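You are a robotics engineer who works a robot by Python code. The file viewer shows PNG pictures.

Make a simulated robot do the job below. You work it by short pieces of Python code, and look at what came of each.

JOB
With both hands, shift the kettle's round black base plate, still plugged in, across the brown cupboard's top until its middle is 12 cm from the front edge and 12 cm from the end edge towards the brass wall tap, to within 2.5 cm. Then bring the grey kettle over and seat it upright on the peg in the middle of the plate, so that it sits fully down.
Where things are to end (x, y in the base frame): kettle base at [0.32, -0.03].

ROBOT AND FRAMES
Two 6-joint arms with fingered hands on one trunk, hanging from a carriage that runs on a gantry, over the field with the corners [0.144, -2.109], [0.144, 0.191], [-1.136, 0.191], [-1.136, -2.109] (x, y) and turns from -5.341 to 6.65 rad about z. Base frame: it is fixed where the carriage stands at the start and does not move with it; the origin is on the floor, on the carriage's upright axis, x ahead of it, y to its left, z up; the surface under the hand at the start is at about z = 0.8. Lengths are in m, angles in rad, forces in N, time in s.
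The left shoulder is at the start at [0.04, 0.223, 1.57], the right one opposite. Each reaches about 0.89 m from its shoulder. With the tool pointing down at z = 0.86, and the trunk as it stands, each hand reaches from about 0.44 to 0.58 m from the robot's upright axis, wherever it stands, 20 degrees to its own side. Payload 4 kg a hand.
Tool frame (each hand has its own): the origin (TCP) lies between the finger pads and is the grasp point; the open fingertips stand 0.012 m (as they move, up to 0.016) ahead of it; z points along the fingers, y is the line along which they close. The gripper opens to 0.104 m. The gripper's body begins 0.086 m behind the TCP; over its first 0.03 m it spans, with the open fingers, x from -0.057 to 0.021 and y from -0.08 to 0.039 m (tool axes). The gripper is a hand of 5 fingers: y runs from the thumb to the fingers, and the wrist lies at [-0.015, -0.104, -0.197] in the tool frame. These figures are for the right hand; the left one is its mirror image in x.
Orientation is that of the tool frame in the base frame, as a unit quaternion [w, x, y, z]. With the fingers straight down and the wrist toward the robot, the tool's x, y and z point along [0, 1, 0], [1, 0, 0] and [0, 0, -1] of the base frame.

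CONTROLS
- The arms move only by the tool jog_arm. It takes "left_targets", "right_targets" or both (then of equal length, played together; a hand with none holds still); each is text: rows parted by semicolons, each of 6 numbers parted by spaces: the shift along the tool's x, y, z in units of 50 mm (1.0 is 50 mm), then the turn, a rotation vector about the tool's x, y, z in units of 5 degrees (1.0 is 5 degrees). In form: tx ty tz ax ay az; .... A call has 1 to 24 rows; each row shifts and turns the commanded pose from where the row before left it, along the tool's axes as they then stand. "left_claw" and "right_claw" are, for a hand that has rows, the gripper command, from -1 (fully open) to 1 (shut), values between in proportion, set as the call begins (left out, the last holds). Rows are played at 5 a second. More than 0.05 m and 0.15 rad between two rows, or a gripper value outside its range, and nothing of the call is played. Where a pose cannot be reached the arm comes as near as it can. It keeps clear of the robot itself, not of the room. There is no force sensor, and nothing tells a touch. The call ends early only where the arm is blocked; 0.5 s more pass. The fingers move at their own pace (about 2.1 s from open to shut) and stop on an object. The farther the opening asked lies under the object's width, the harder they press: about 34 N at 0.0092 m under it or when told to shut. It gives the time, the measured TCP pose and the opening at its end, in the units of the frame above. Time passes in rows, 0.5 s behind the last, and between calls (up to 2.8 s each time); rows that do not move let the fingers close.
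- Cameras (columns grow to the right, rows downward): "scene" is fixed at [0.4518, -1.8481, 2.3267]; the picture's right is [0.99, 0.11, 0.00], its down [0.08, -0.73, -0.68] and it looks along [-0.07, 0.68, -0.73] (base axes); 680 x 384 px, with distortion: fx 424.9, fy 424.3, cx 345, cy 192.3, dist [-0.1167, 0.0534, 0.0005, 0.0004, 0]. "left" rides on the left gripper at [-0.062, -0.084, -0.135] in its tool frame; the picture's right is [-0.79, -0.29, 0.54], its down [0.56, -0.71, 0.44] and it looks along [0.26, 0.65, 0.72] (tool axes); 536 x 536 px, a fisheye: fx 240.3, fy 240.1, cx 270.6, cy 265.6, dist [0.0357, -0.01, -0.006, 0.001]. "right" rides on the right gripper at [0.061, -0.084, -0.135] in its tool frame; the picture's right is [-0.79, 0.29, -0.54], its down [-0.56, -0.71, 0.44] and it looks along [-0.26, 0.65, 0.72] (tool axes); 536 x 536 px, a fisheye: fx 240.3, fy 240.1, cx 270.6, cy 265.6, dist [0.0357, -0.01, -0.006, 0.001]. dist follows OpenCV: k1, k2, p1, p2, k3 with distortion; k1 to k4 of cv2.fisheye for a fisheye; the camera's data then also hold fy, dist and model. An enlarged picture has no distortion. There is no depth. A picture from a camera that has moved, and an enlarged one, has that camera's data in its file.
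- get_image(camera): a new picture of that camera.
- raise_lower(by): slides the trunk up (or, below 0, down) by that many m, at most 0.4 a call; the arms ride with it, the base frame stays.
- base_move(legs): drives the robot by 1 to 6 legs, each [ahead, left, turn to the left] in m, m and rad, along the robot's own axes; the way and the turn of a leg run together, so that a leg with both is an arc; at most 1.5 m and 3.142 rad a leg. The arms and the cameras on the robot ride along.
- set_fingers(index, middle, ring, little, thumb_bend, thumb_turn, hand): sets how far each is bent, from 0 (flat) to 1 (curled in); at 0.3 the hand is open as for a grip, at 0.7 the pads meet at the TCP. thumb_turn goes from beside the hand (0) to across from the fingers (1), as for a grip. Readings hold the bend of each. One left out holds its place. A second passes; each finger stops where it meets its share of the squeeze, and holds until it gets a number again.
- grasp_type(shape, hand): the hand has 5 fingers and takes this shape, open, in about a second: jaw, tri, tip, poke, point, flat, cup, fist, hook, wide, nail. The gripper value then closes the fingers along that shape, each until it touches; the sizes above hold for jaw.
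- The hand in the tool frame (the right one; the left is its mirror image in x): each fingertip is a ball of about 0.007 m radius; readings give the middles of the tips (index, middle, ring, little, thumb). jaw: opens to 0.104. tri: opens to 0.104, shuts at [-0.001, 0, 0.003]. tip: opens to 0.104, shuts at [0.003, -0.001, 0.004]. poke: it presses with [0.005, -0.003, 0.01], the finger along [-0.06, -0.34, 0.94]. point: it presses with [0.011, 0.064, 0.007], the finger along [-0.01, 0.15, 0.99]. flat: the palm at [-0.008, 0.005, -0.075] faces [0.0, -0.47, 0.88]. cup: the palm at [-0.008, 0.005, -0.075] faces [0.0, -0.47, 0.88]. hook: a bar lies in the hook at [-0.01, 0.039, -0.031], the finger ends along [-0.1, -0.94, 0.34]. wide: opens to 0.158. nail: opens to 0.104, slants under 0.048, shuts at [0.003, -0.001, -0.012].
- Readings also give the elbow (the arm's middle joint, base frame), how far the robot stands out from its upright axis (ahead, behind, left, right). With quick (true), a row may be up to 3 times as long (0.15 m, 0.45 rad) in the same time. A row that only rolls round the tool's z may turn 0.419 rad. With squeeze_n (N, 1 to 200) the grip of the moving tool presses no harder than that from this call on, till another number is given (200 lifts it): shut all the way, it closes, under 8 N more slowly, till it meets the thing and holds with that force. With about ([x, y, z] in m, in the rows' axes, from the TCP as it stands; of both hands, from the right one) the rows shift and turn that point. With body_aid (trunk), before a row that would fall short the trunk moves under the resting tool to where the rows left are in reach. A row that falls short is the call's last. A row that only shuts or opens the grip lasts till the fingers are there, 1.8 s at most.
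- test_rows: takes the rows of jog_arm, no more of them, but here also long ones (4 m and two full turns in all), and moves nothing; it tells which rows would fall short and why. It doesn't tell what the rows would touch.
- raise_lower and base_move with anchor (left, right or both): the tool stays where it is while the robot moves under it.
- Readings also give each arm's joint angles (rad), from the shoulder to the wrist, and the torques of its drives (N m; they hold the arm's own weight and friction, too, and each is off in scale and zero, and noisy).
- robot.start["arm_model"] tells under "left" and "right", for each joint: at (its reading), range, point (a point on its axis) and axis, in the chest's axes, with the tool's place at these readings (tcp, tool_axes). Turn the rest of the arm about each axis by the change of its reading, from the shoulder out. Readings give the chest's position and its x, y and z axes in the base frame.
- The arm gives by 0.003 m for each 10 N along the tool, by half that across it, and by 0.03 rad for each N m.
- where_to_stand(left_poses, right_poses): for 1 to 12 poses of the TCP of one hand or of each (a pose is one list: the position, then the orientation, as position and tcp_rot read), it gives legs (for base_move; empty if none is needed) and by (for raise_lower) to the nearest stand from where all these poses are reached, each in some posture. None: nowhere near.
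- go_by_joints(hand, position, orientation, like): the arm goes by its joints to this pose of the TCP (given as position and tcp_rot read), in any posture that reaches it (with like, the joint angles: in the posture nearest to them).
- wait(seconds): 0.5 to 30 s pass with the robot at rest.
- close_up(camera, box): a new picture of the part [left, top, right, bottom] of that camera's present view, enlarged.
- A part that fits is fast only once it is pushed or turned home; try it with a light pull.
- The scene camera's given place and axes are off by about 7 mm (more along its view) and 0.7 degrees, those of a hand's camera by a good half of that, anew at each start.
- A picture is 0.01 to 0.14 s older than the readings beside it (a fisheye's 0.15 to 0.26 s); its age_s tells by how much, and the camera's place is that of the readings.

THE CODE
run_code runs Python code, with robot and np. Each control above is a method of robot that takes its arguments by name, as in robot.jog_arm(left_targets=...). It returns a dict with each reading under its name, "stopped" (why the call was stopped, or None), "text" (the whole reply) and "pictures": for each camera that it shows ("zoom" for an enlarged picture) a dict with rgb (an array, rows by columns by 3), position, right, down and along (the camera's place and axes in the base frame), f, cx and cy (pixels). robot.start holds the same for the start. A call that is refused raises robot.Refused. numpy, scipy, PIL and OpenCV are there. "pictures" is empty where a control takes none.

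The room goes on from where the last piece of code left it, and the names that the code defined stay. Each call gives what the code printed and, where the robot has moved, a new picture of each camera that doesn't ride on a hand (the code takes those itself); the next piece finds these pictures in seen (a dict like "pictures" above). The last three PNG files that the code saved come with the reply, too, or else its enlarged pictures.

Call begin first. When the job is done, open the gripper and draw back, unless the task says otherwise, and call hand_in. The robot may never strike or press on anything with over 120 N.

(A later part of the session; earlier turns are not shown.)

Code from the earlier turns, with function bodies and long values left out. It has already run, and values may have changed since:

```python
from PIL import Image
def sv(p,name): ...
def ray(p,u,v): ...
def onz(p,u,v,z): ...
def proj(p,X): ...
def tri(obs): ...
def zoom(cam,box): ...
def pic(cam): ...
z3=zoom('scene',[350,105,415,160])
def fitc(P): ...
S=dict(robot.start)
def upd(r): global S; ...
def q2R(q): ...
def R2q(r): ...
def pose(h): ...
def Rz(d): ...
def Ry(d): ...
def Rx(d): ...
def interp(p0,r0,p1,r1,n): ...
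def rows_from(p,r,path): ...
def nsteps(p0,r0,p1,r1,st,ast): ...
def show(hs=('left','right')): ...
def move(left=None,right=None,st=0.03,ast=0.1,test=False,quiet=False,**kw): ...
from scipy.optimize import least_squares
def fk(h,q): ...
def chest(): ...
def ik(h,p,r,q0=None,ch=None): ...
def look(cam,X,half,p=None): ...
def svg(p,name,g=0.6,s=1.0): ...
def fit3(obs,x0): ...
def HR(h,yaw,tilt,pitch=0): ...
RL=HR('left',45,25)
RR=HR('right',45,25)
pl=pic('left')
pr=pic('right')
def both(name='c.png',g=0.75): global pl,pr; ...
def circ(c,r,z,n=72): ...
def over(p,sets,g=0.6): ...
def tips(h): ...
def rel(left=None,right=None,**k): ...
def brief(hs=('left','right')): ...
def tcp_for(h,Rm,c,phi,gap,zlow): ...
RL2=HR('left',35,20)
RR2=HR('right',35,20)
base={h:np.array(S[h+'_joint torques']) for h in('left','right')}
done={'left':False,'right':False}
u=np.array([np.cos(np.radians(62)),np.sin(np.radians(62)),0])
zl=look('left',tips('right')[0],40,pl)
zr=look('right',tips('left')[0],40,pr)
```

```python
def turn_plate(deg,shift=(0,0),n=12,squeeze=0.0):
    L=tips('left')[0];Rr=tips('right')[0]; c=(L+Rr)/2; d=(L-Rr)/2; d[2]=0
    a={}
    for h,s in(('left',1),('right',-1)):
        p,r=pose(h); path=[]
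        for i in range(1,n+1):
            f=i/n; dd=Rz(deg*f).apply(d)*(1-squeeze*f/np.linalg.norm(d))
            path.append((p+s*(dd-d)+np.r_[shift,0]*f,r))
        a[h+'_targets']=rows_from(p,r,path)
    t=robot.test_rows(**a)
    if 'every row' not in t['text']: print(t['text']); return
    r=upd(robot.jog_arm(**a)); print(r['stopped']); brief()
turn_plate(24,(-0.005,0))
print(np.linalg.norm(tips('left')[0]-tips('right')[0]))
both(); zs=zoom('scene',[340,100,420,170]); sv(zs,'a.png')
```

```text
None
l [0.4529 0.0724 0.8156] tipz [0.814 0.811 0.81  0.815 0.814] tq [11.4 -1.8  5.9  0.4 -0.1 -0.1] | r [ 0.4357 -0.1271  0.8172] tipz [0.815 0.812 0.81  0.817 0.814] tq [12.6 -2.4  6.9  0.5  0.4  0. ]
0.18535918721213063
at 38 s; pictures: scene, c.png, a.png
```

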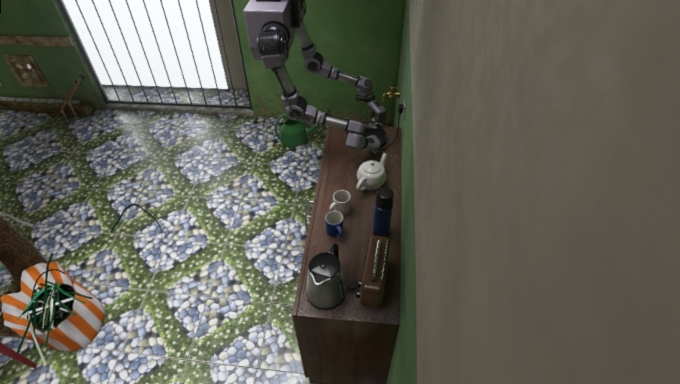

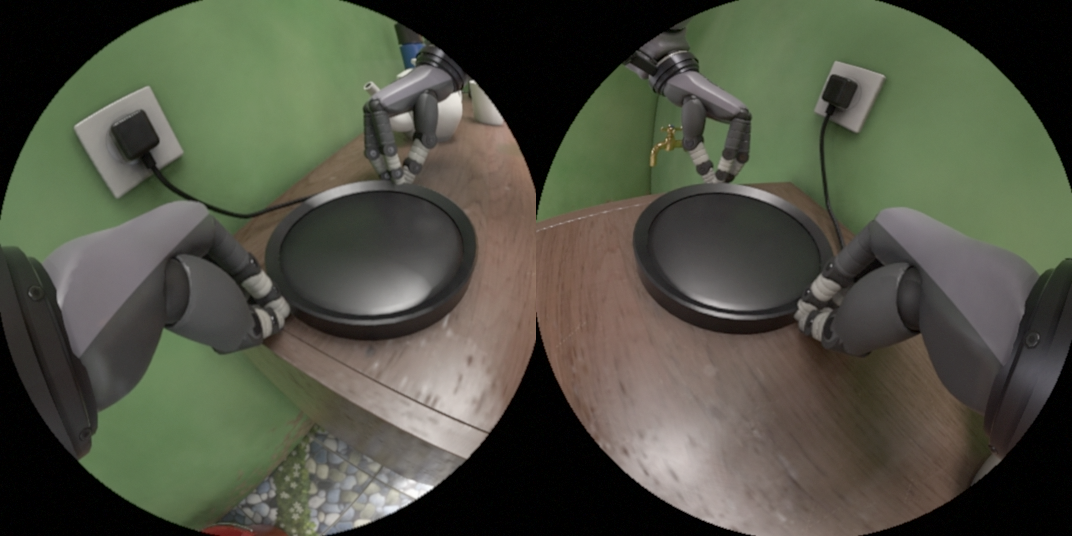

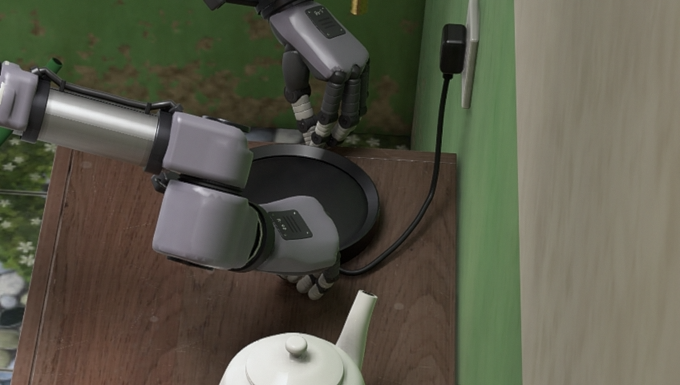

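```python
turn_plate(22,(-0.02,0),squeeze=0.0008)
print(np.linalg.norm(tips('left')[0]-tips('right')[0]))
both(); zs=zoom('scene',[340,100,420,170]); sv(zs,'a.png')
```

```text
None
l [0.397  0.0702 0.8153] tipz [0.814 0.811 0.809 0.815 0.813] tq [ 8.9 -3.6  6.3  0.7  0.  -0. ] | r [ 0.45   -0.1255  0.8179] tipz [0.816 0.813 0.811 0.818 0.816] tq [12.1 -5.   6.8  0.8 -0.2  0.2]
0.18839580190671074
at 41 s; pictures: scene, c.png, a.png
```

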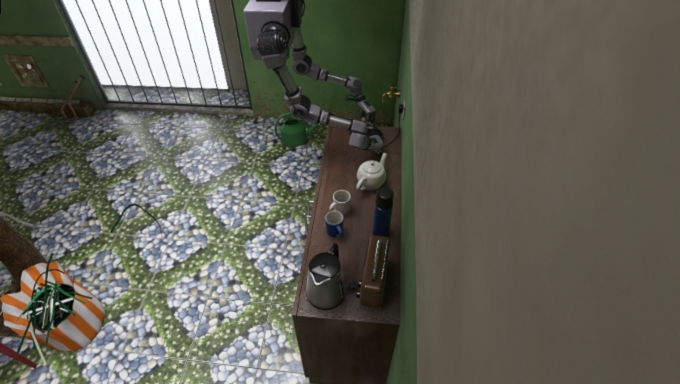

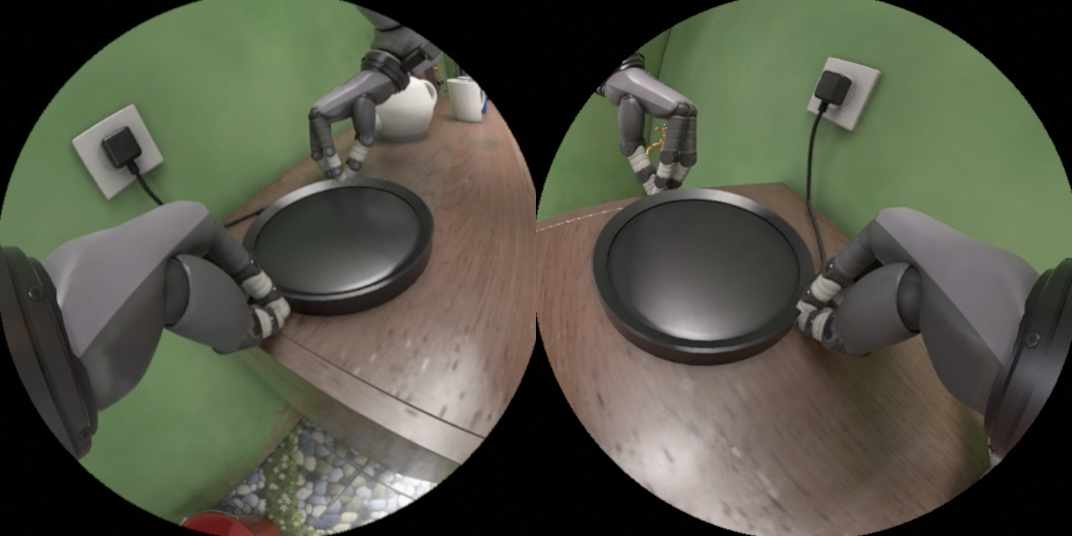

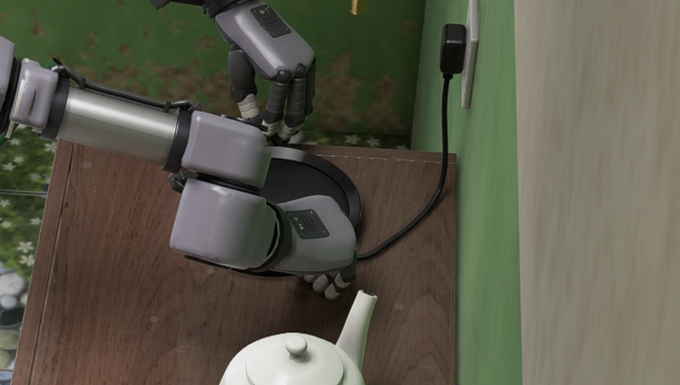

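```python
L=tips('left')[0];Rr=tips('right')[0]; C=((L+Rr)/2)[:2]; print(C)
u=(L-Rr); u[2]=0; u/=np.linalg.norm(u)
rel(u*0.014,-u*0.014,st=0.004,quiet=True); brief()
rel([0,0,0.04],[0,0,0.04],st=0.01,quiet=True); brief()
r=upd(robot.base_move(legs=[[-0.06,0,0]])); show()
a=tcp_for('left',RL2,C,62,0.006,0.85); b=tcp_for('right',RR2,C,-118,0.006,0.85); print(a,b)
r=move(left=(a,RL2),right=(b,RR2),test=True)
if 'every row' in r['text']:
    move(left=(a,RL2),right=(b,RR2),st=0.012,ast=0.05,quiet=True); brief()
    both()
    zs=zoom('scene',[340,100,420,170]); sv(zs,'a.png')
    zl=look('left',[*C,0.81],110,pl); zr=look('right',[*C,0.81],110,pr)
    st_=[(circ(C,0.0925,0.8175),(255,0,0))]
    Image.fromarray(np.hstack([over(zl,st_),over(zr,st_)])).save('b.png')
```

```text
[ 0.4227455  -0.02816185]
l [0.3937 0.0813 0.8162] tipz [0.814 0.812 0.81  0.816 0.814] tq [ 8.7 -1.   6.2  0.1  0.3 -0.1] | r [ 0.4538 -0.1364  0.815 ] tipz [0.813 0.81  0.808 0.815 0.813] tq [12.3 -1.7  7.1  0.1  0.2  0.1]
l [0.3954 0.082  0.8558] tipz [0.854 0.851 0.85  0.855 0.854] tq [ 9.  -1.   6.5  0.2  0.4 -0.2] | r [ 0.4538 -0.1374  0.8576] tipz [0.856 0.853 0.851 0.858 0.856] tq [11.3 -1.5  7.1  0.   0.3  0.1]
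left [0.3336 0.0815 0.8557] y [ 0.822 -0.534  0.197] z [ 0.002 -0.344 -0.939] w 0.0001 q [-0.042, -0.051, 0.0, 1.499, 0.754, -0.965, -0.806] tq [8.03, -1.09, 0.19, 6.98, 0.16, 0.46, -0.1]
right [ 0.3951 -0.1384  0.8575] y [0.823 0.531 0.2  ] z [ 0.005  0.344 -0.939] w 0.0 q [0.145, -0.052, 0.0, 1.288, 0.763, -0.941, -0.82] tq [11.81, -1.29, -0.2, 7.33, 0.12, 0.36, 0.03]
base [-0.0993, -0.0263, -0.002] chest [-0.0981, -0.0317, 1.4706] stopped None t 44.8
[0.47372961 0.07251111 0.85587696] [ 0.36862907 -0.12636549  0.85689101]
every row is in reach
left fingertips at the last pose, as now bent (base frame): [[0.474, 0.064, 0.855], [0.483, 0.077, 0.851], [0.493, 0.09, 0.85], [0.504, 0.107, 0.856], [0.474, 0.073, 0.855]]
right fingertips at the last pose, as now bent (base frame): [[0.369, -0.118, 0.855], [0.377, -0.131, 0.852], [0.387, -0.144, 0.85], [0.398, -0.161, 0.857], [0.368, -0.128, 0.855]]
l [0.4741 0.0712 0.8546] tipz [0.853 0.85  0.849 0.854 0.853] tq [16.  -1.3  6.4  0.1  0.4 -0.1] | r [ 0.3695 -0.1256  0.8558] tipz [0.854 0.851 0.849 0.856 0.854] tq [10.8 -1.7  6.7  0.1  0.3  0. ]
at 48 s; pictures: scene, c.png, a.png, b.png
```

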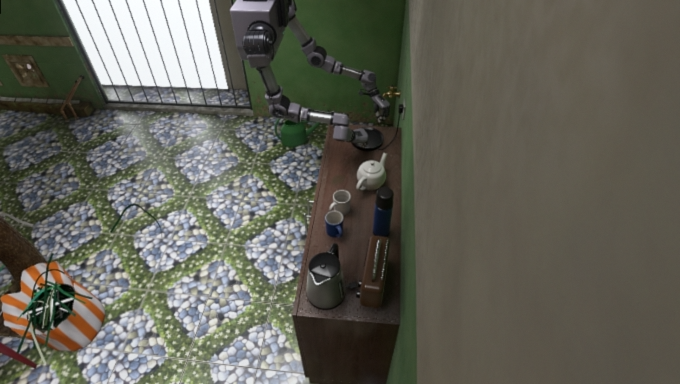

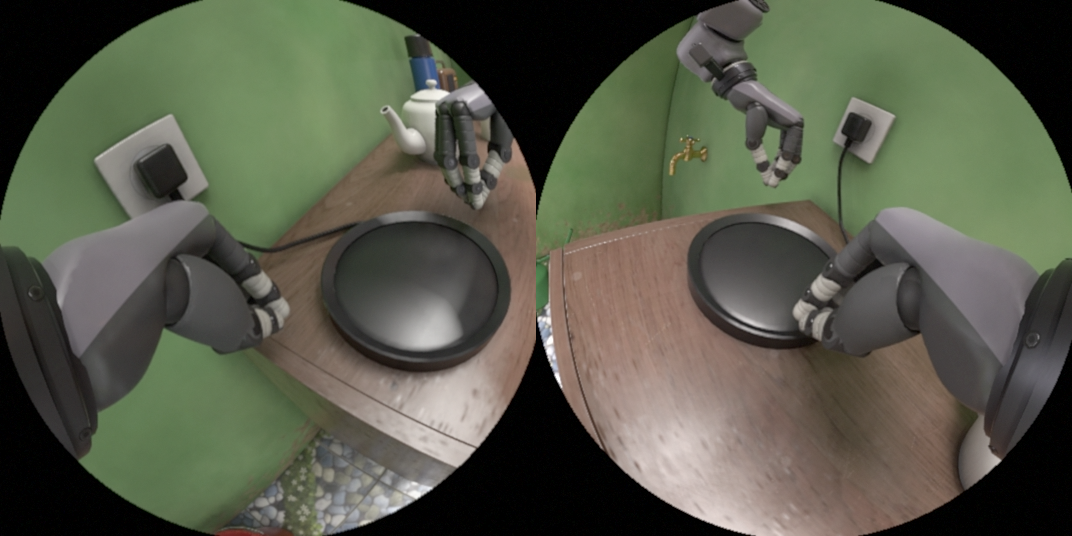

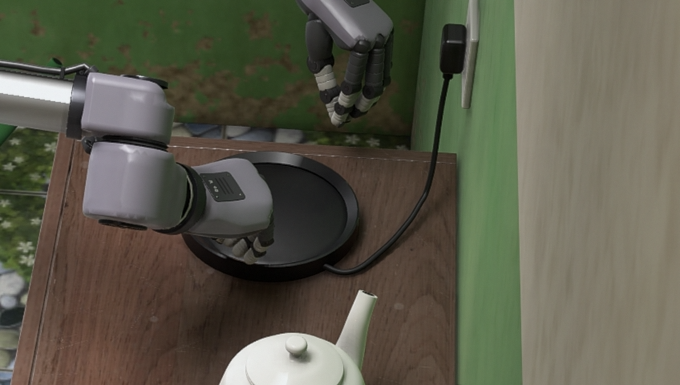

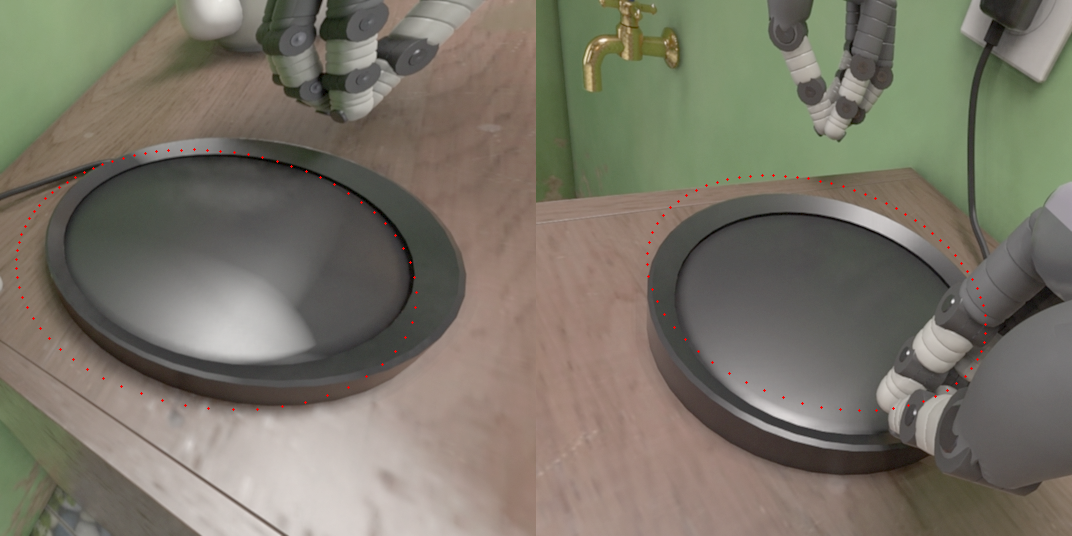

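```python
obs=[(zl,[(48,240),(65,190),(120,157),(220,138),(320,153),(410,200),(465,275),(440,345),(370,376),(280,387),(180,365),(90,310)]),(zr,[(113,285),(130,240),(180,205),(250,194),(330,210),(400,250),(135,350),(190,405),(260,440),(330,450)])]
print('rim',fit3(obs,[0.5,-0.03,0.82,0.09]))
def fitfix(p,pts,z=0.8175,r=0.0925):
    P=np.array([onz(p,u,v,z)[:2] for u,v in pts]); s=least_squares(lambda c:np.linalg.norm(P-c,axis=1)-r,P.mean(0)); return s.x.round(4),np.abs(s.fun).max().round(4)
for p,pts in obs: print(fitfix(p,pts))
# scene-camera offset from the known start
print('scene now',fitc([onz(zs,u,v,0.822) for u,v in [(358,205),(345,178),(310,158),(270,152),(345,240),(310,260),(265,266),(220,258),(190,238)]]))
print('scene start',fitc([onz(z3,u,v,0.822) for u,v in [(220,220),(250,172),(330,151),(400,166),(445,225),(410,280),(330,298),(260,278)]]))
print('exit',onz(zs,325,266,0.807),'start exit',onz(z3,333,311,0.807))
```

```text
rim (array([ 0.4118, -0.0461,  0.8184,  0.0899]), np.float64(0.0042))
(array([ 0.4113, -0.0469]), np.float64(0.0061))
(array([ 0.4156, -0.0479]), np.float64(0.0043))
scene now (array([ 0.3785, -0.0161]), np.float64(0.0924), array([ 0.0003,  0.002 ,  0.0005, -0.0022, -0.0004, -0.0012, -0.0009,
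        0.0013,  0.0007]))
scene start (array([ 0.4597, -0.0006]), np.float64(0.0916), array([-0.0009, -0.0008,  0.0004,  0.0018, -0.0017, -0.0008,  0.0014,
        0.0006]))
exit [ 0.44172609 -0.08375621  0.807     ] start exit [ 0.46503081 -0.09134601  0.807     ]
at 48 s; pictures: none, as the robot has not moved
```

```python
C=np.array([0.4125,-0.046])
a=tcp_for('left',RL2,C,62,0.006,0.85); b=tcp_for('right',RR2,C,-118,0.006,0.85)
move(left=(a,RL2),right=(b,RR2),st=0.008,quiet=True)
a[2]=0.825;b[2]=0.826
move(left=(a,RL2),right=(b,RR2),st=0.006,quiet=True); brief()
a[2]=0.8155;b[2]=0.817
move(left=(a,RL2),right=(b,RR2),st=0.004,quiet=True); brief()
u=np.array([np.cos(np.radians(62)),np.sin(np.radians(62)),0])
rel(-u*0.007,u*0.007,st=0.003,quiet=True); brief()
for i in range(3):
    rel(-u*0.002,u*0.002,quiet=True); brief(); print(np.linalg.norm(tips('left')[0]-tips('right')[0]))
both()
```

```text
l [0.4646 0.0555 0.8246] tipz [0.823 0.82  0.819 0.825 0.823] tq [15.9 -1.1  5.9  0.1  0.  -0. ] | r [ 0.3597 -0.1435  0.8253] tipz [0.824 0.82  0.818 0.825 0.823] tq [10.5 -1.1  6.9 -0.   0.3  0.1]
l [0.4622 0.0549 0.8161] tipz [0.814 0.812 0.81  0.815 0.814] tq [16.8 -1.2  5.6  0.2 -0.  -0. ] | r [ 0.3568 -0.1435  0.8164] tipz [0.815 0.812 0.81  0.816 0.814] tq [ 9.9 -0.9  6.9  0.1  0.2  0. ]
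l [0.4592 0.047  0.8165] tipz [0.814 0.812 0.81  0.816 0.815] tq [15.9 -2.   5.3  0.3 -0.  -0.1] | r [ 0.3603 -0.1384  0.8166] tipz [0.815 0.812 0.81  0.817 0.815] tq [11.  -2.1  6.5  0.   0.3  0.1]
l [0.4587 0.0456 0.8169] tipz [0.816 0.812 0.811 0.816 0.815] tq [15.9 -3.3  4.7  0.5 -0.4 -0. ] | r [ 0.3625 -0.1372  0.8163] tipz [0.814 0.811 0.809 0.816 0.814] tq [10.9 -3.   7.3  0.4  0.5  0.1]
0.19268434853168806
l [0.4583 0.0453 0.8169] tipz [0.816 0.812 0.811 0.816 0.815] tq [13.8 -5.8  4.4  0.7 -1.   0.1] | r [ 0.363  -0.1367  0.8163] tipz [0.814 0.811 0.81  0.816 0.814] tq [12.3 -5.   7.1  0.9  0.4  0.1]
0.19154656631614975
l [0.4583 0.0451 0.817 ] tipz [0.816 0.813 0.811 0.817 0.815] tq [14.3 -7.2  4.3  1.1 -1.4  0.2] | r [ 0.3623 -0.1356  0.8172] tipz [0.816 0.812 0.81  0.817 0.815] tq [12.8 -6.4  6.8  1.3  0.3  0.2]
0.19304492670756632
at 54 s; pictures: scene, c.png
```

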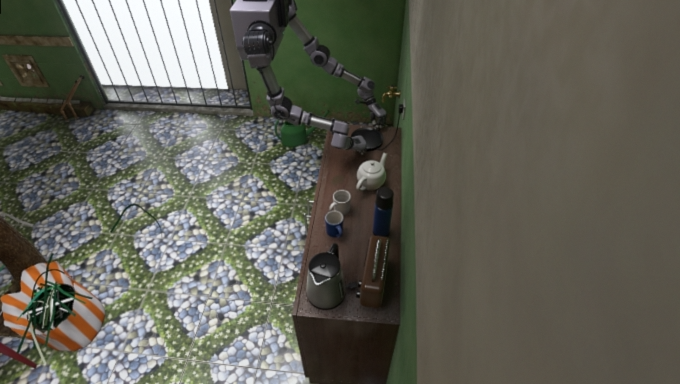

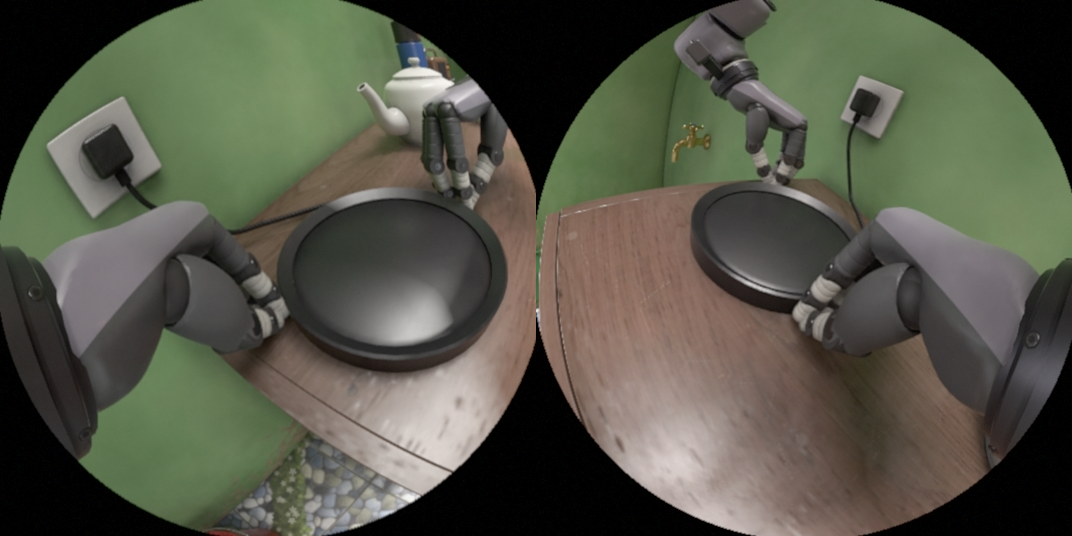

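```python
turn_plate(42,(-0.035,0.016),n=22)
L=tips('left')[0];Rr=tips('right')[0]; C=((L+Rr)/2)[:2]; print(C,np.linalg.norm(L-Rr))
both(); zs=zoom('scene',[330,100,420,170]); sv(zs,'a.png')
zl=look('left',[*C,0.81],110,pl); zr=look('right',[*C,0.81],110,pr)
st_=[(circ(C,0.091,0.8175),(255,0,0))]
Image.fromarray(np.hstack([over(zl,st_),over(zr,st_)])).save('b.png')
```

```text
None
l [0.3521 0.0723 0.8163] tipz [0.815 0.812 0.81  0.816 0.814] tq [ 9.5 -4.1  6.4  1.  -0.2  0. ] | r [ 0.3973 -0.1312  0.816 ] tipz [0.815 0.811 0.809 0.816 0.813] tq [13.1 -6.5  6.3  1.2 -0.3  0.2]
[ 0.37261619 -0.02954862] 0.1957740539951866
at 59 s; pictures: scene, c.png, a.png, b.png
```

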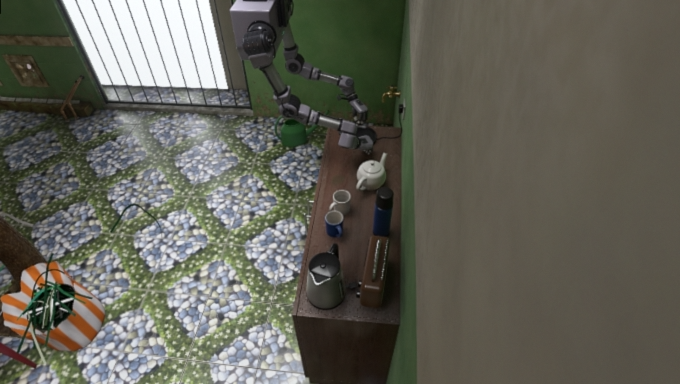

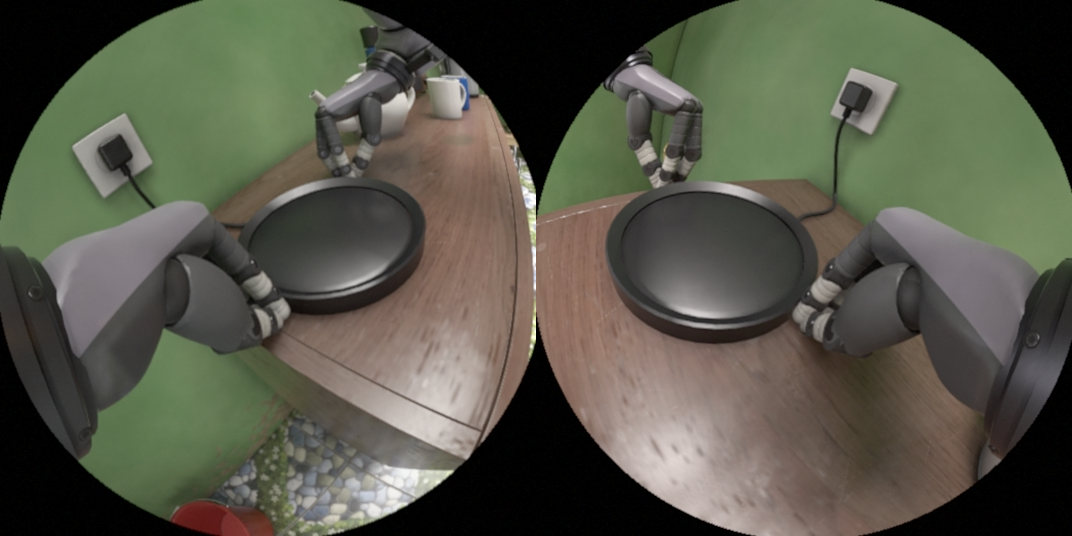

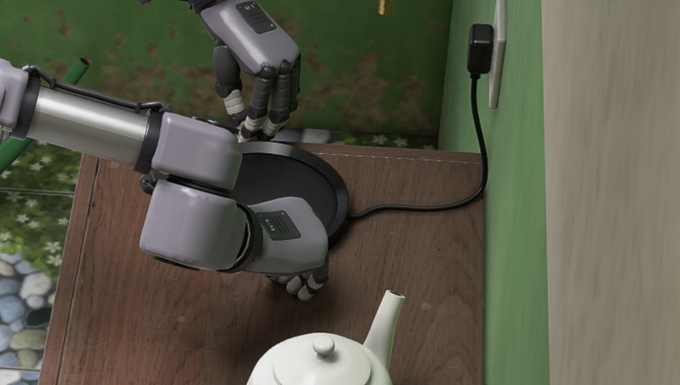

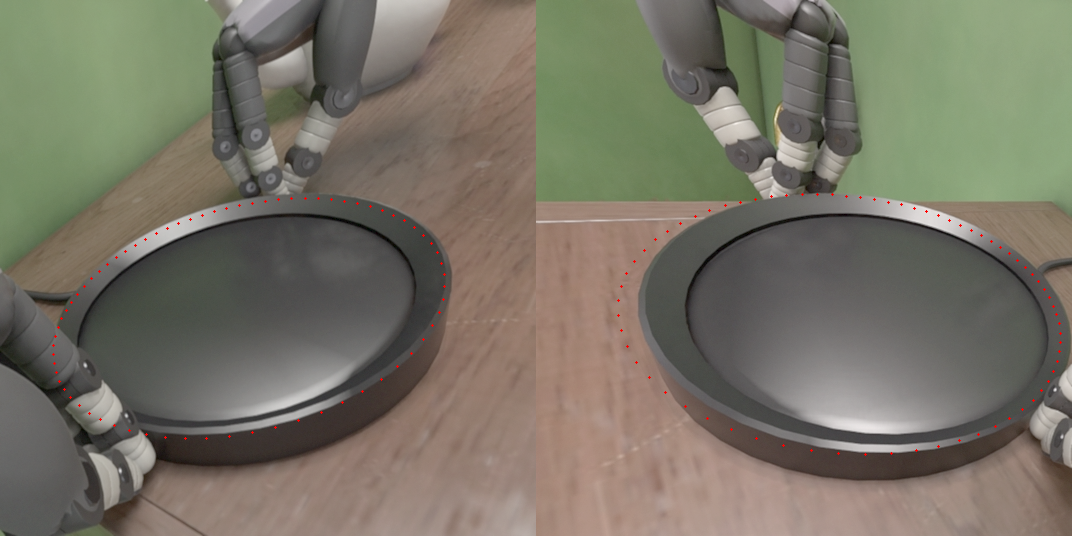

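```python
r=move(left=(pose('left')[0]+[-0.056,0,0],None),right=(pose('right')[0]+[-0.056,0,0],None),st=0.005,test=True)
if 'every row' in r['text']:
    rel([-0.056,0,0],[-0.056,0,0],st=0.004,quiet=True); brief()
L=tips('left')[0];Rr=tips('right')[0]; C=((L+Rr)/2)[:2]; print(C,np.linalg.norm(L-Rr))
both(); zs=zoom('scene',[330,100,420,170]); sv(zs,'a.png')
zl=look('left',[*C,0.81],110,pl); zr=look('right',[*C,0.81],110,pr)
st_=[(circ([0.32,-0.03],0.091,0.8175),(255,0,0))]
Image.fromarray(np.hstack([over(zl,st_),over(zr,st_)])).save('b.png')
```

```text
every row is in reach
left fingertips at the last pose, as now bent (base frame): [[0.296, 0.062, 0.814], [0.306, 0.074, 0.811], [0.316, 0.087, 0.809], [0.327, 0.104, 0.816], [0.297, 0.071, 0.814]]
right fingertips at the last pose, as now bent (base frame): [[0.339, -0.121, 0.815], [0.35, -0.133, 0.811], [0.36, -0.145, 0.81], [0.371, -0.163, 0.816], [0.34, -0.13, 0.814]]
l [0.2956 0.072  0.8161] tipz [0.815 0.81  0.81  0.816 0.814] tq [ 7.4 -4.6  6.1  1.2 -0.1  0.1] | r [ 0.3416 -0.1304  0.8155] tipz [0.815 0.811 0.809 0.816 0.813] tq [ 9.  -5.3  6.4  1.4 -0.6  0.2]
[ 0.31685062 -0.02926756] 0.19498710530607422
at 62 s; pictures: scene, c.png, a.png, b.png
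```

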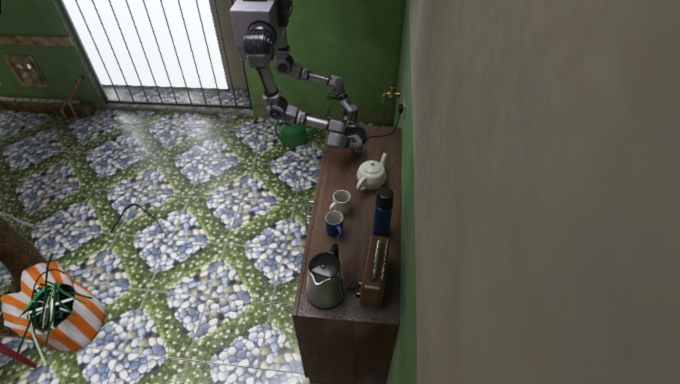

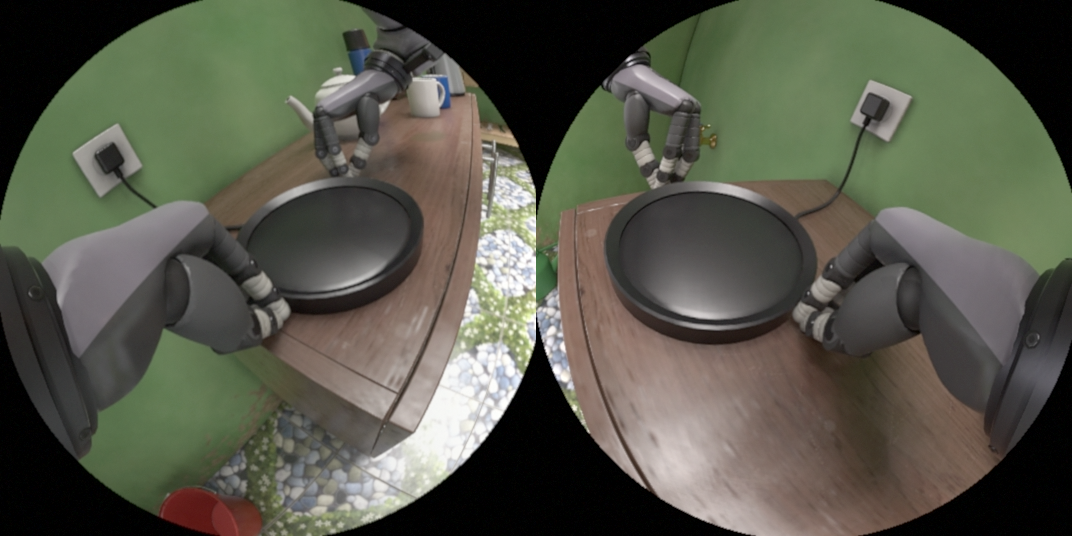

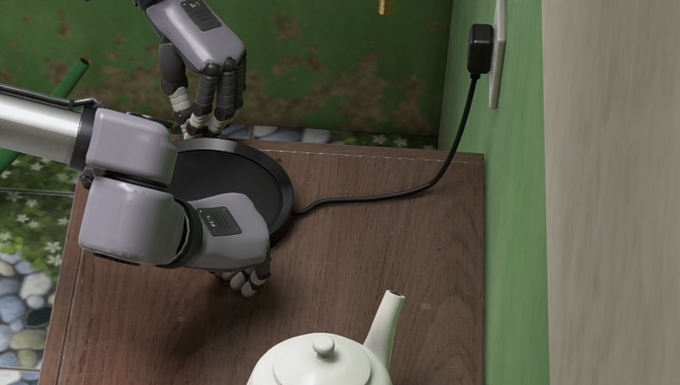

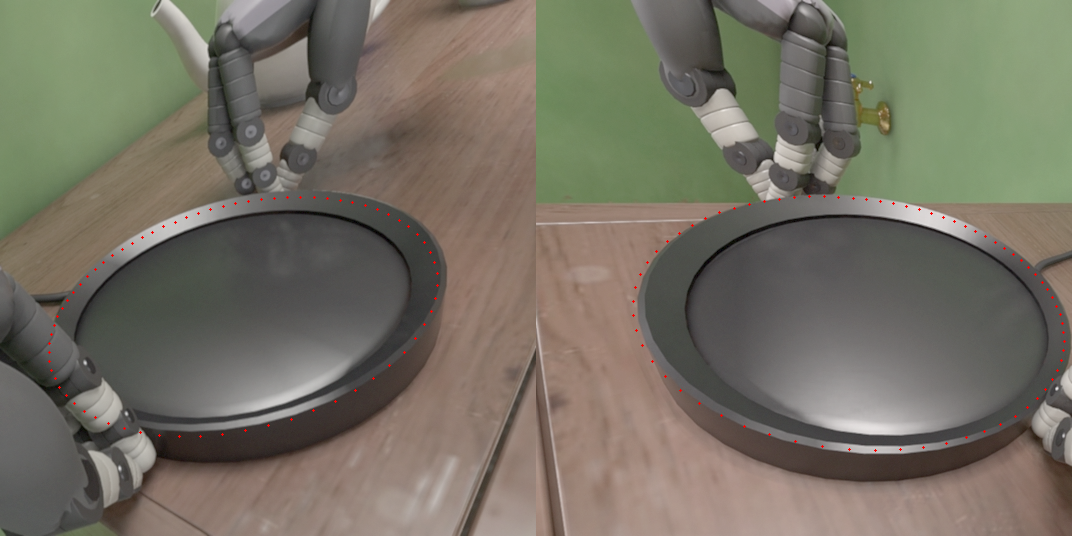

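```python
u=(L-Rr); u[2]=0; u/=np.linalg.norm(u)
rel(u*0.02,-u*0.02,st=0.003,quiet=True); brief()
both('a.png')
rel([0,0,0.05],[0,0,0.05],st=0.01,quiet=True); brief()
move(left=([0.31,0.09,0.95],RL),right=([0.31,-0.15,0.95],RR),st=0.015,quiet=True); brief()
both()
zl=look('left',[0.31,-0.01,0.81],110,pl); zr=look('right',[0.31,-0.01,0.81],110,pr)
st_=[(circ([0.32,-0.03],0.091,0.8175),(255,0,0)),(np.array([[0.2,y,0.8] for y in np.arange(-0.2,0.091,0.01)]+[[x,0.09,0.8] for x in np.arange(0.2,0.6,0.01)]),(0,255,255))]
Image.fromarray(np.hstack([over(zl,st_),over(zr,st_)])).save('b.png')
```

```text
l [0.2915 0.088  0.8145] tipz [0.813 0.808 0.808 0.814 0.812] tq [ 6.4 -0.1  6.8  0.1  0.4 -0.1] | r [ 0.3456 -0.1478  0.816 ] tipz [0.815 0.81  0.809 0.816 0.814] tq [10.3 -0.4  6.6  0.2  0.3 -0. ]
l [0.293  0.0901 0.8662] tipz [0.865 0.86  0.86  0.866 0.864] tq [ 6.5 -0.6  6.6  0.2  0.4 -0.1] | r [ 0.3459 -0.147   0.8662] tipz [0.865 0.86  0.859 0.866 0.864] tq [ 9.5 -1.1  7.   0.1  0.3  0. ]
l [0.3075 0.0897 0.9498] tipz [0.949 0.944 0.944 0.949 0.947] tq [ 7.1  1.1  6.8  0.4  0.6 -0.1] | r [ 0.3099 -0.1491  0.9493] tipz [0.949 0.943 0.942 0.948 0.947] tq [7.8 0.8 7.2 0.4 0.4 0. ]
at 67 s; pictures: scene, a.png, c.png, b.png
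```

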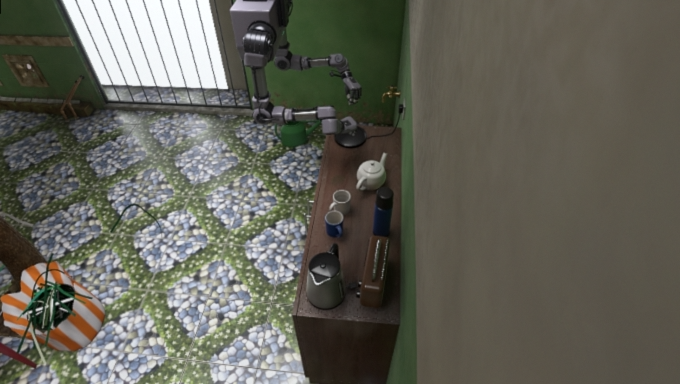

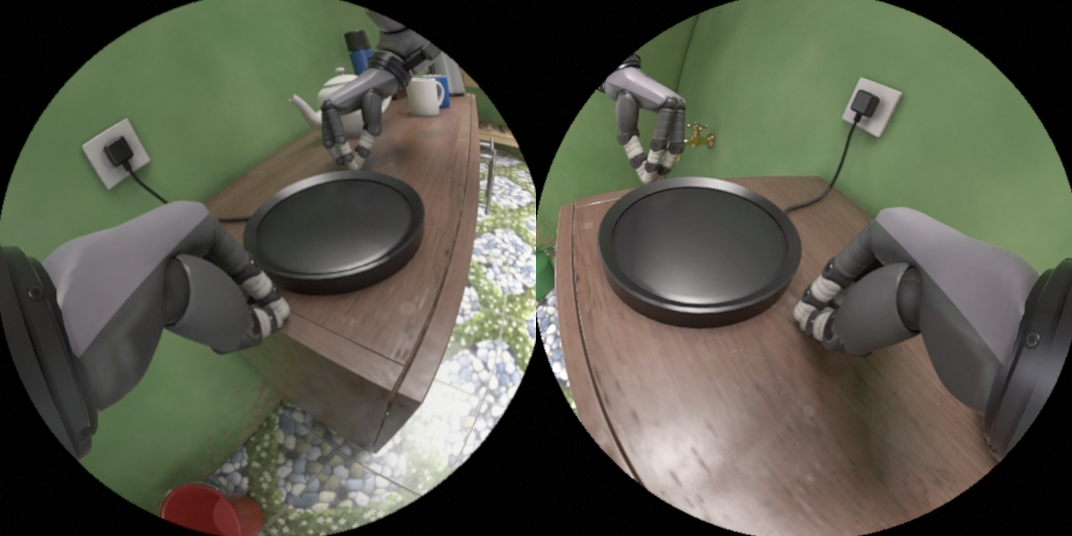

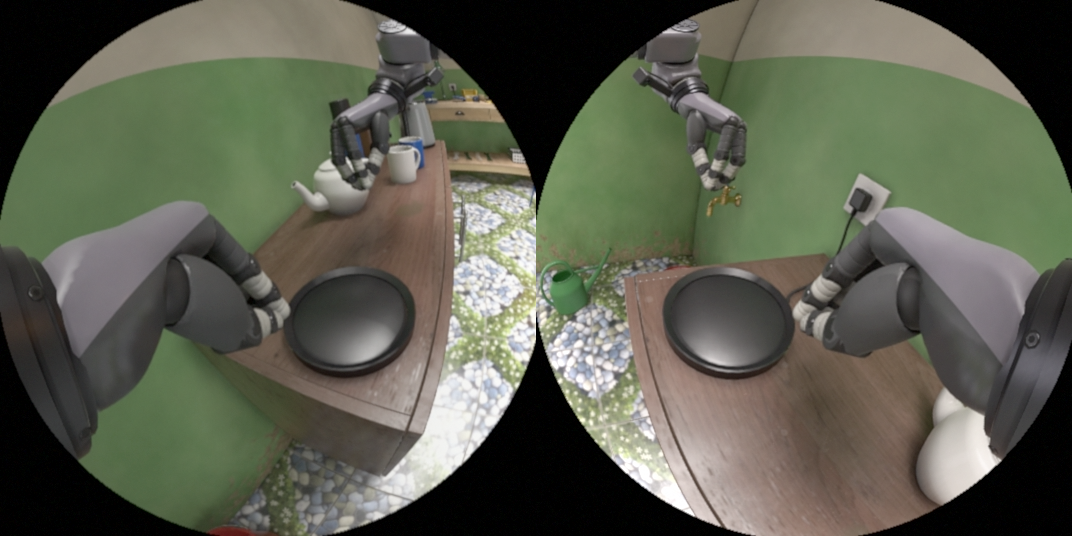

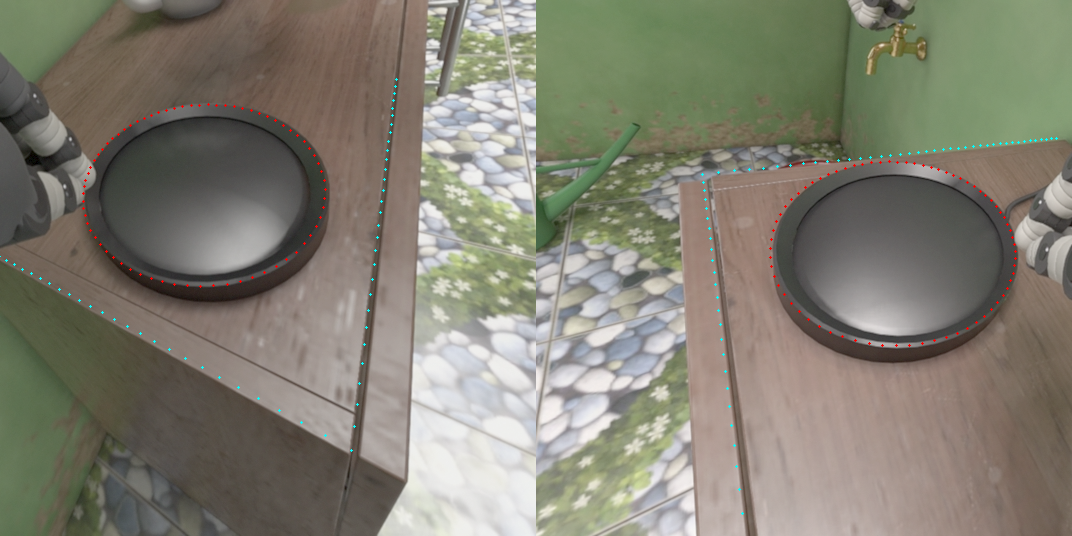

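```python
plate_views=[zl,zr]
r=upd(robot.raise_lower(by=0.14))
move(left=([0.27,0.13,1.17],RL),right=([0.27,-0.22,1.17],RR),st=0.025,quiet=True,left_claw=-1,right_claw=-1); brief()
r=upd(robot.base_move(legs=[[0,-0.88,0]])); show()
both()
zs=zoom('scene',[285,215,385,320]); svg(zs,'a.png')
zl=look('left',[0.3,-0.95,0.92],100,pl); zr=look('right',[0.3,-0.95,0.92],100,pr)
Image.fromarray(np.hstack([over(zl,[]),over(zr,[])])).save('b.png')
```

```text
l [0.2702 0.1306 1.1708] tipz [1.185 1.182 1.179 1.187 1.151] tq [ 5.1  3.9  6.4  0.2  0.8 -0.1] | r [ 0.2691 -0.2197  1.1708] tipz [1.187 1.182 1.179 1.187 1.153] tq [4.4 5.1 7.1 0.1 0.7 0.1]
left [ 0.2694 -0.7403  1.1711] y [ 0.709 -0.639  0.299] z [ 0.002 -0.422 -0.907] w 0.098 q [-0.262, 0.29, 0.0, 2.18, 1.042, -1.218, -0.511] tq [4.45, 3.75, 0.12, 6.74, 0.12, 0.74, -0.1]
right [ 0.2678 -1.0893  1.1701] y [0.704 0.645 0.297] z [-0.004  0.422 -0.907] w 0.0967 q [-0.278, 0.429, 0.0, 2.159, 1.155, -1.133, -0.51] tq [5.13, 4.94, -0.1, 7.07, 0.04, 0.6, 0.1]
base [-0.0989, -0.8991, 0.004] chest [-0.0983, -0.9027, 1.6104] stopped None t 76.0
at 78 s; pictures: scene, c.png, a.png, b.png
```

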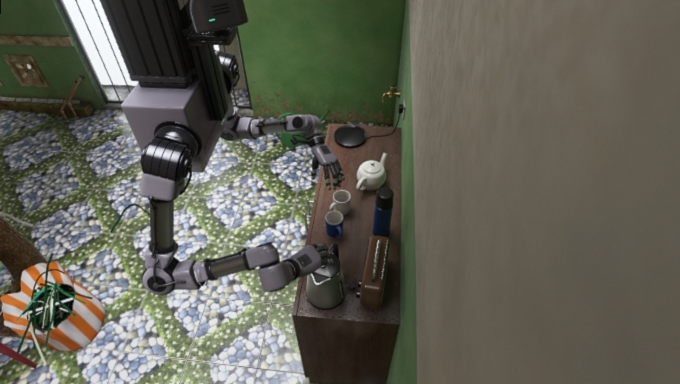

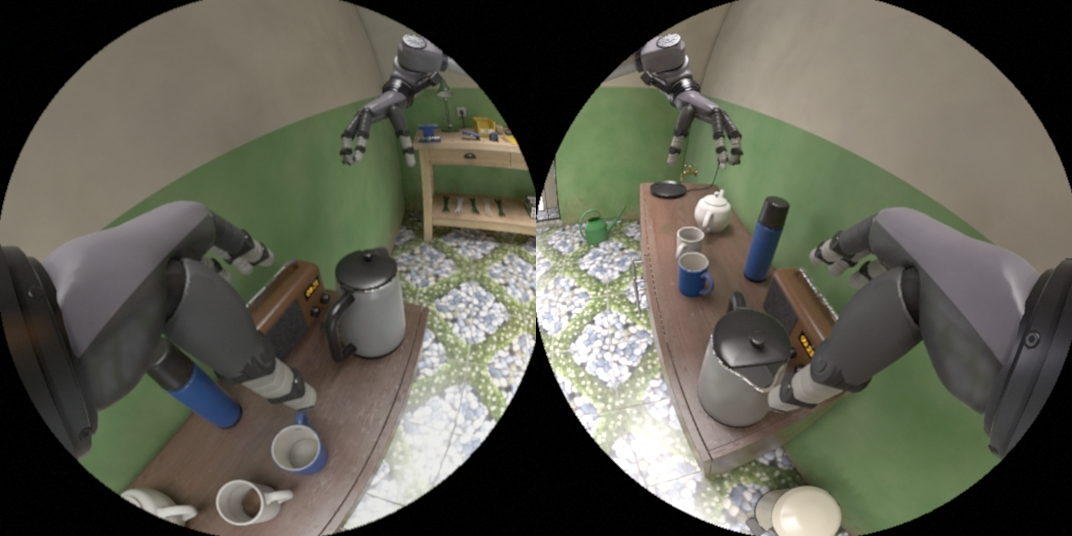

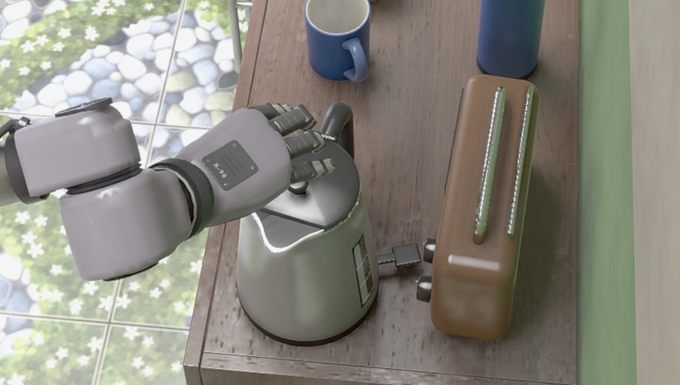

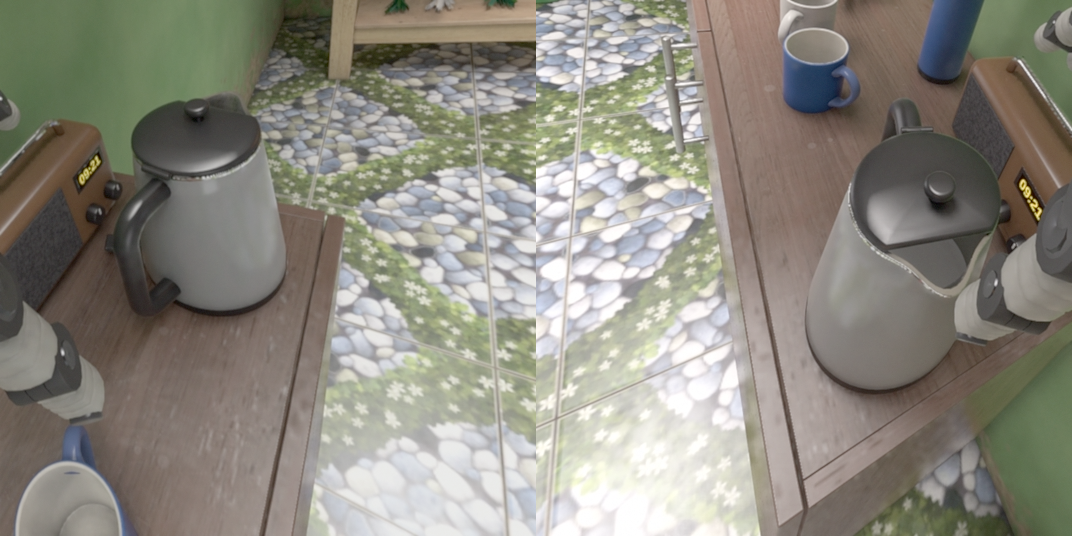

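```python
print('knob',tri([(zl,196,106),(zr,939-536,183)]))
print('spout',tri([(zl,226,93),(zr,948-536,297)]))
print('bottom L',fitc([onz(zl,u,v,0.8) for u,v in [(180,306),(205,315),(235,315),(265,303),(283,282)]]))
print('bottom R',fitc([onz(zr,u-536,v,0.8) for u,v in [(807,335),(820,367),(850,388),(880,391),(915,382),(945,358)]]))
print('lid',fit3([(zl,[(132,138),(145,114),(180,100),(240,108),(260,130),(245,158),(205,173),(160,168)]),(zr,[(852-536,185),(866-536,153),(900-536,134),(945-536,134),(985-536,160),(1000-536,200),(865-536,225)])],[0.3,-1,1.0,0.06]))
print('blue mug rim',fit3([(zl,[(17,510),(35,472),(66,461),(100,478),(122,520)]),(zr,[(783-536,45),(795-536,31),(820-536,29),(847-536,45),(835-536,60),(805-536,61)])],[0.3,-0.7,0.9,0.04]))
print('blue mug handle',tri([(zl,76,428),(zr,855-536,85)]))
print('thermos',tri([(pl,158,352),(pr,777-536,202)]), onz(pr,758-536,272,0.8))
print('white mug',tri([(pl,240,502),(pr,690-536,234)]))
a=look('left',[0.31,-0.92,0.91],50,pl); b=look('right',[0.31,-0.95,0.95],55,pr)
Image.fromarray(np.hstack([over(a,[]),over(b,[])])).save('b.png'); ka,kb=a,b
```

```text
knob (array([ 0.3052, -1.0133,  1.0186]), array([0.0006, 0.0006]))
spout (array([ 0.2934, -1.0792,  0.9863]), array([0.0036, 0.0036]))
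bottom L (array([ 0.307 , -0.9961]), np.float64(0.0788), array([-0.0003,  0.0005, -0.    , -0.0004,  0.0002]))
bottom R (array([ 0.3109, -1.0007]), np.float64(0.0806), array([-0.0005,  0.0008,  0.0004, -0.0008, -0.0002,  0.0004]))
lid (array([ 0.3092, -1.0003,  0.9948,  0.0588]), np.float64(0.003))
blue mug rim (array([ 0.3084, -0.6809,  0.889 ,  0.0384]), np.float64(0.0029))
blue mug handle (array([ 0.3435, -0.7419,  0.8618]), array([0.0019, 0.0019]))
thermos (array([ 0.5174, -0.6702,  1.0565]), array([0.001, 0.001])) [ 0.5359957  -0.65905152  0.8       ]
white mug (array([ 0.3282, -0.5497,  0.8864]), array([0.0015, 0.0015]))
at 80 s; pictures: b.png
```

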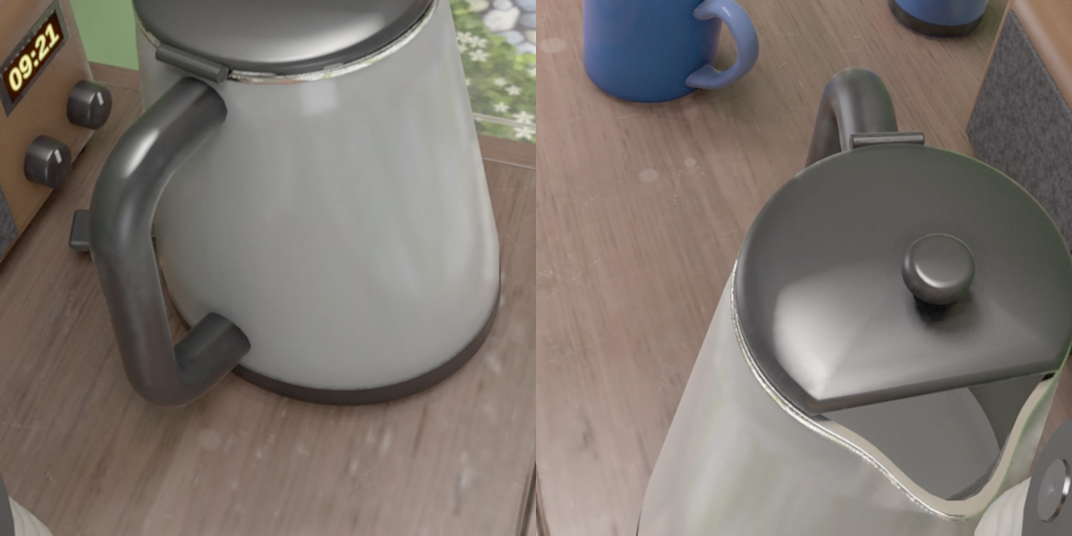

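```python
r=upd(robot.base_move(legs=[[-0.20,-0.02,0]])); show()
r=upd(robot.grasp_type(shape='hook',hand='left')); print(S['left_fingertips'],S['left_bend'],S['left_grip_width'])
r=upd(robot.raise_lower(by=-0.2))
RV=HR('right',35,20,pitch=25)
r=move(right=([0.10,-0.99,0.88],RV),test=True)
if 'every row' in r['text']:
    move(right=([0.10,-0.99,0.88],RV),st=0.02)
both()
ks=look('right',[0.32,-0.94,0.9],80,pr); svg(ks,'a.png',s=1.5)
```

```text
left [ 0.0688 -0.7615  1.1705] y [ 0.706 -0.642  0.299] z [-0.001 -0.423 -0.906] w 0.098 q [-0.262, 0.29, 0.0, 2.18, 1.04, -1.218, -0.511] tq [5.2, 3.73, 0.11, 6.87, 0.17, 0.72, -0.08]
right [ 0.0651 -1.1107  1.1702] y [0.705 0.644 0.298] z [-0.002  0.421 -0.907] w 0.0967 q [-0.278, 0.429, 0.0, 2.159, 1.155, -1.133, -0.51] tq [5.19, 4.66, -0.04, 6.68, 0.11, 0.58, 0.08]
base [-0.2999, -0.9235, -0.002] chest [-0.3003, -0.922, 1.6098] stopped None t 84.1
[[-0.0091, 0.0339, -0.016], [0.0104, 0.0381, -0.0096], [0.0298, 0.0338, -0.0144], [0.0487, 0.0239, -0.0284], [-0.0492, 0.0479, -0.0424]] [0.59, 0.51, 0.54, 0.62, 0.76, 0.13] 0.0402
every row is in reach
right fingertips at the last pose, as now bent (base frame): [[0.133, -0.95, 0.907], [0.148, -0.965, 0.907], [0.16, -0.983, 0.91], [0.165, -1.01, 0.922], [0.063, -1.022, 0.848]]
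right [ 0.101  -0.9906  0.8795] y [0.66  0.539 0.523] z [ 0.397  0.34  -0.852] w 0.0967 q [-0.333, -0.185, 0.0, 1.894, 0.887, -0.815, -1.206] tq [4.13, -2.93, -0.32, 7.57, 0.21, 0.24, 0.11]
base [-0.3058, -0.9244, -0.006] chest [-0.3008, -0.921, 1.4119] stopped None t 91.5
at 93 s; pictures: scene, c.png, a.png
```

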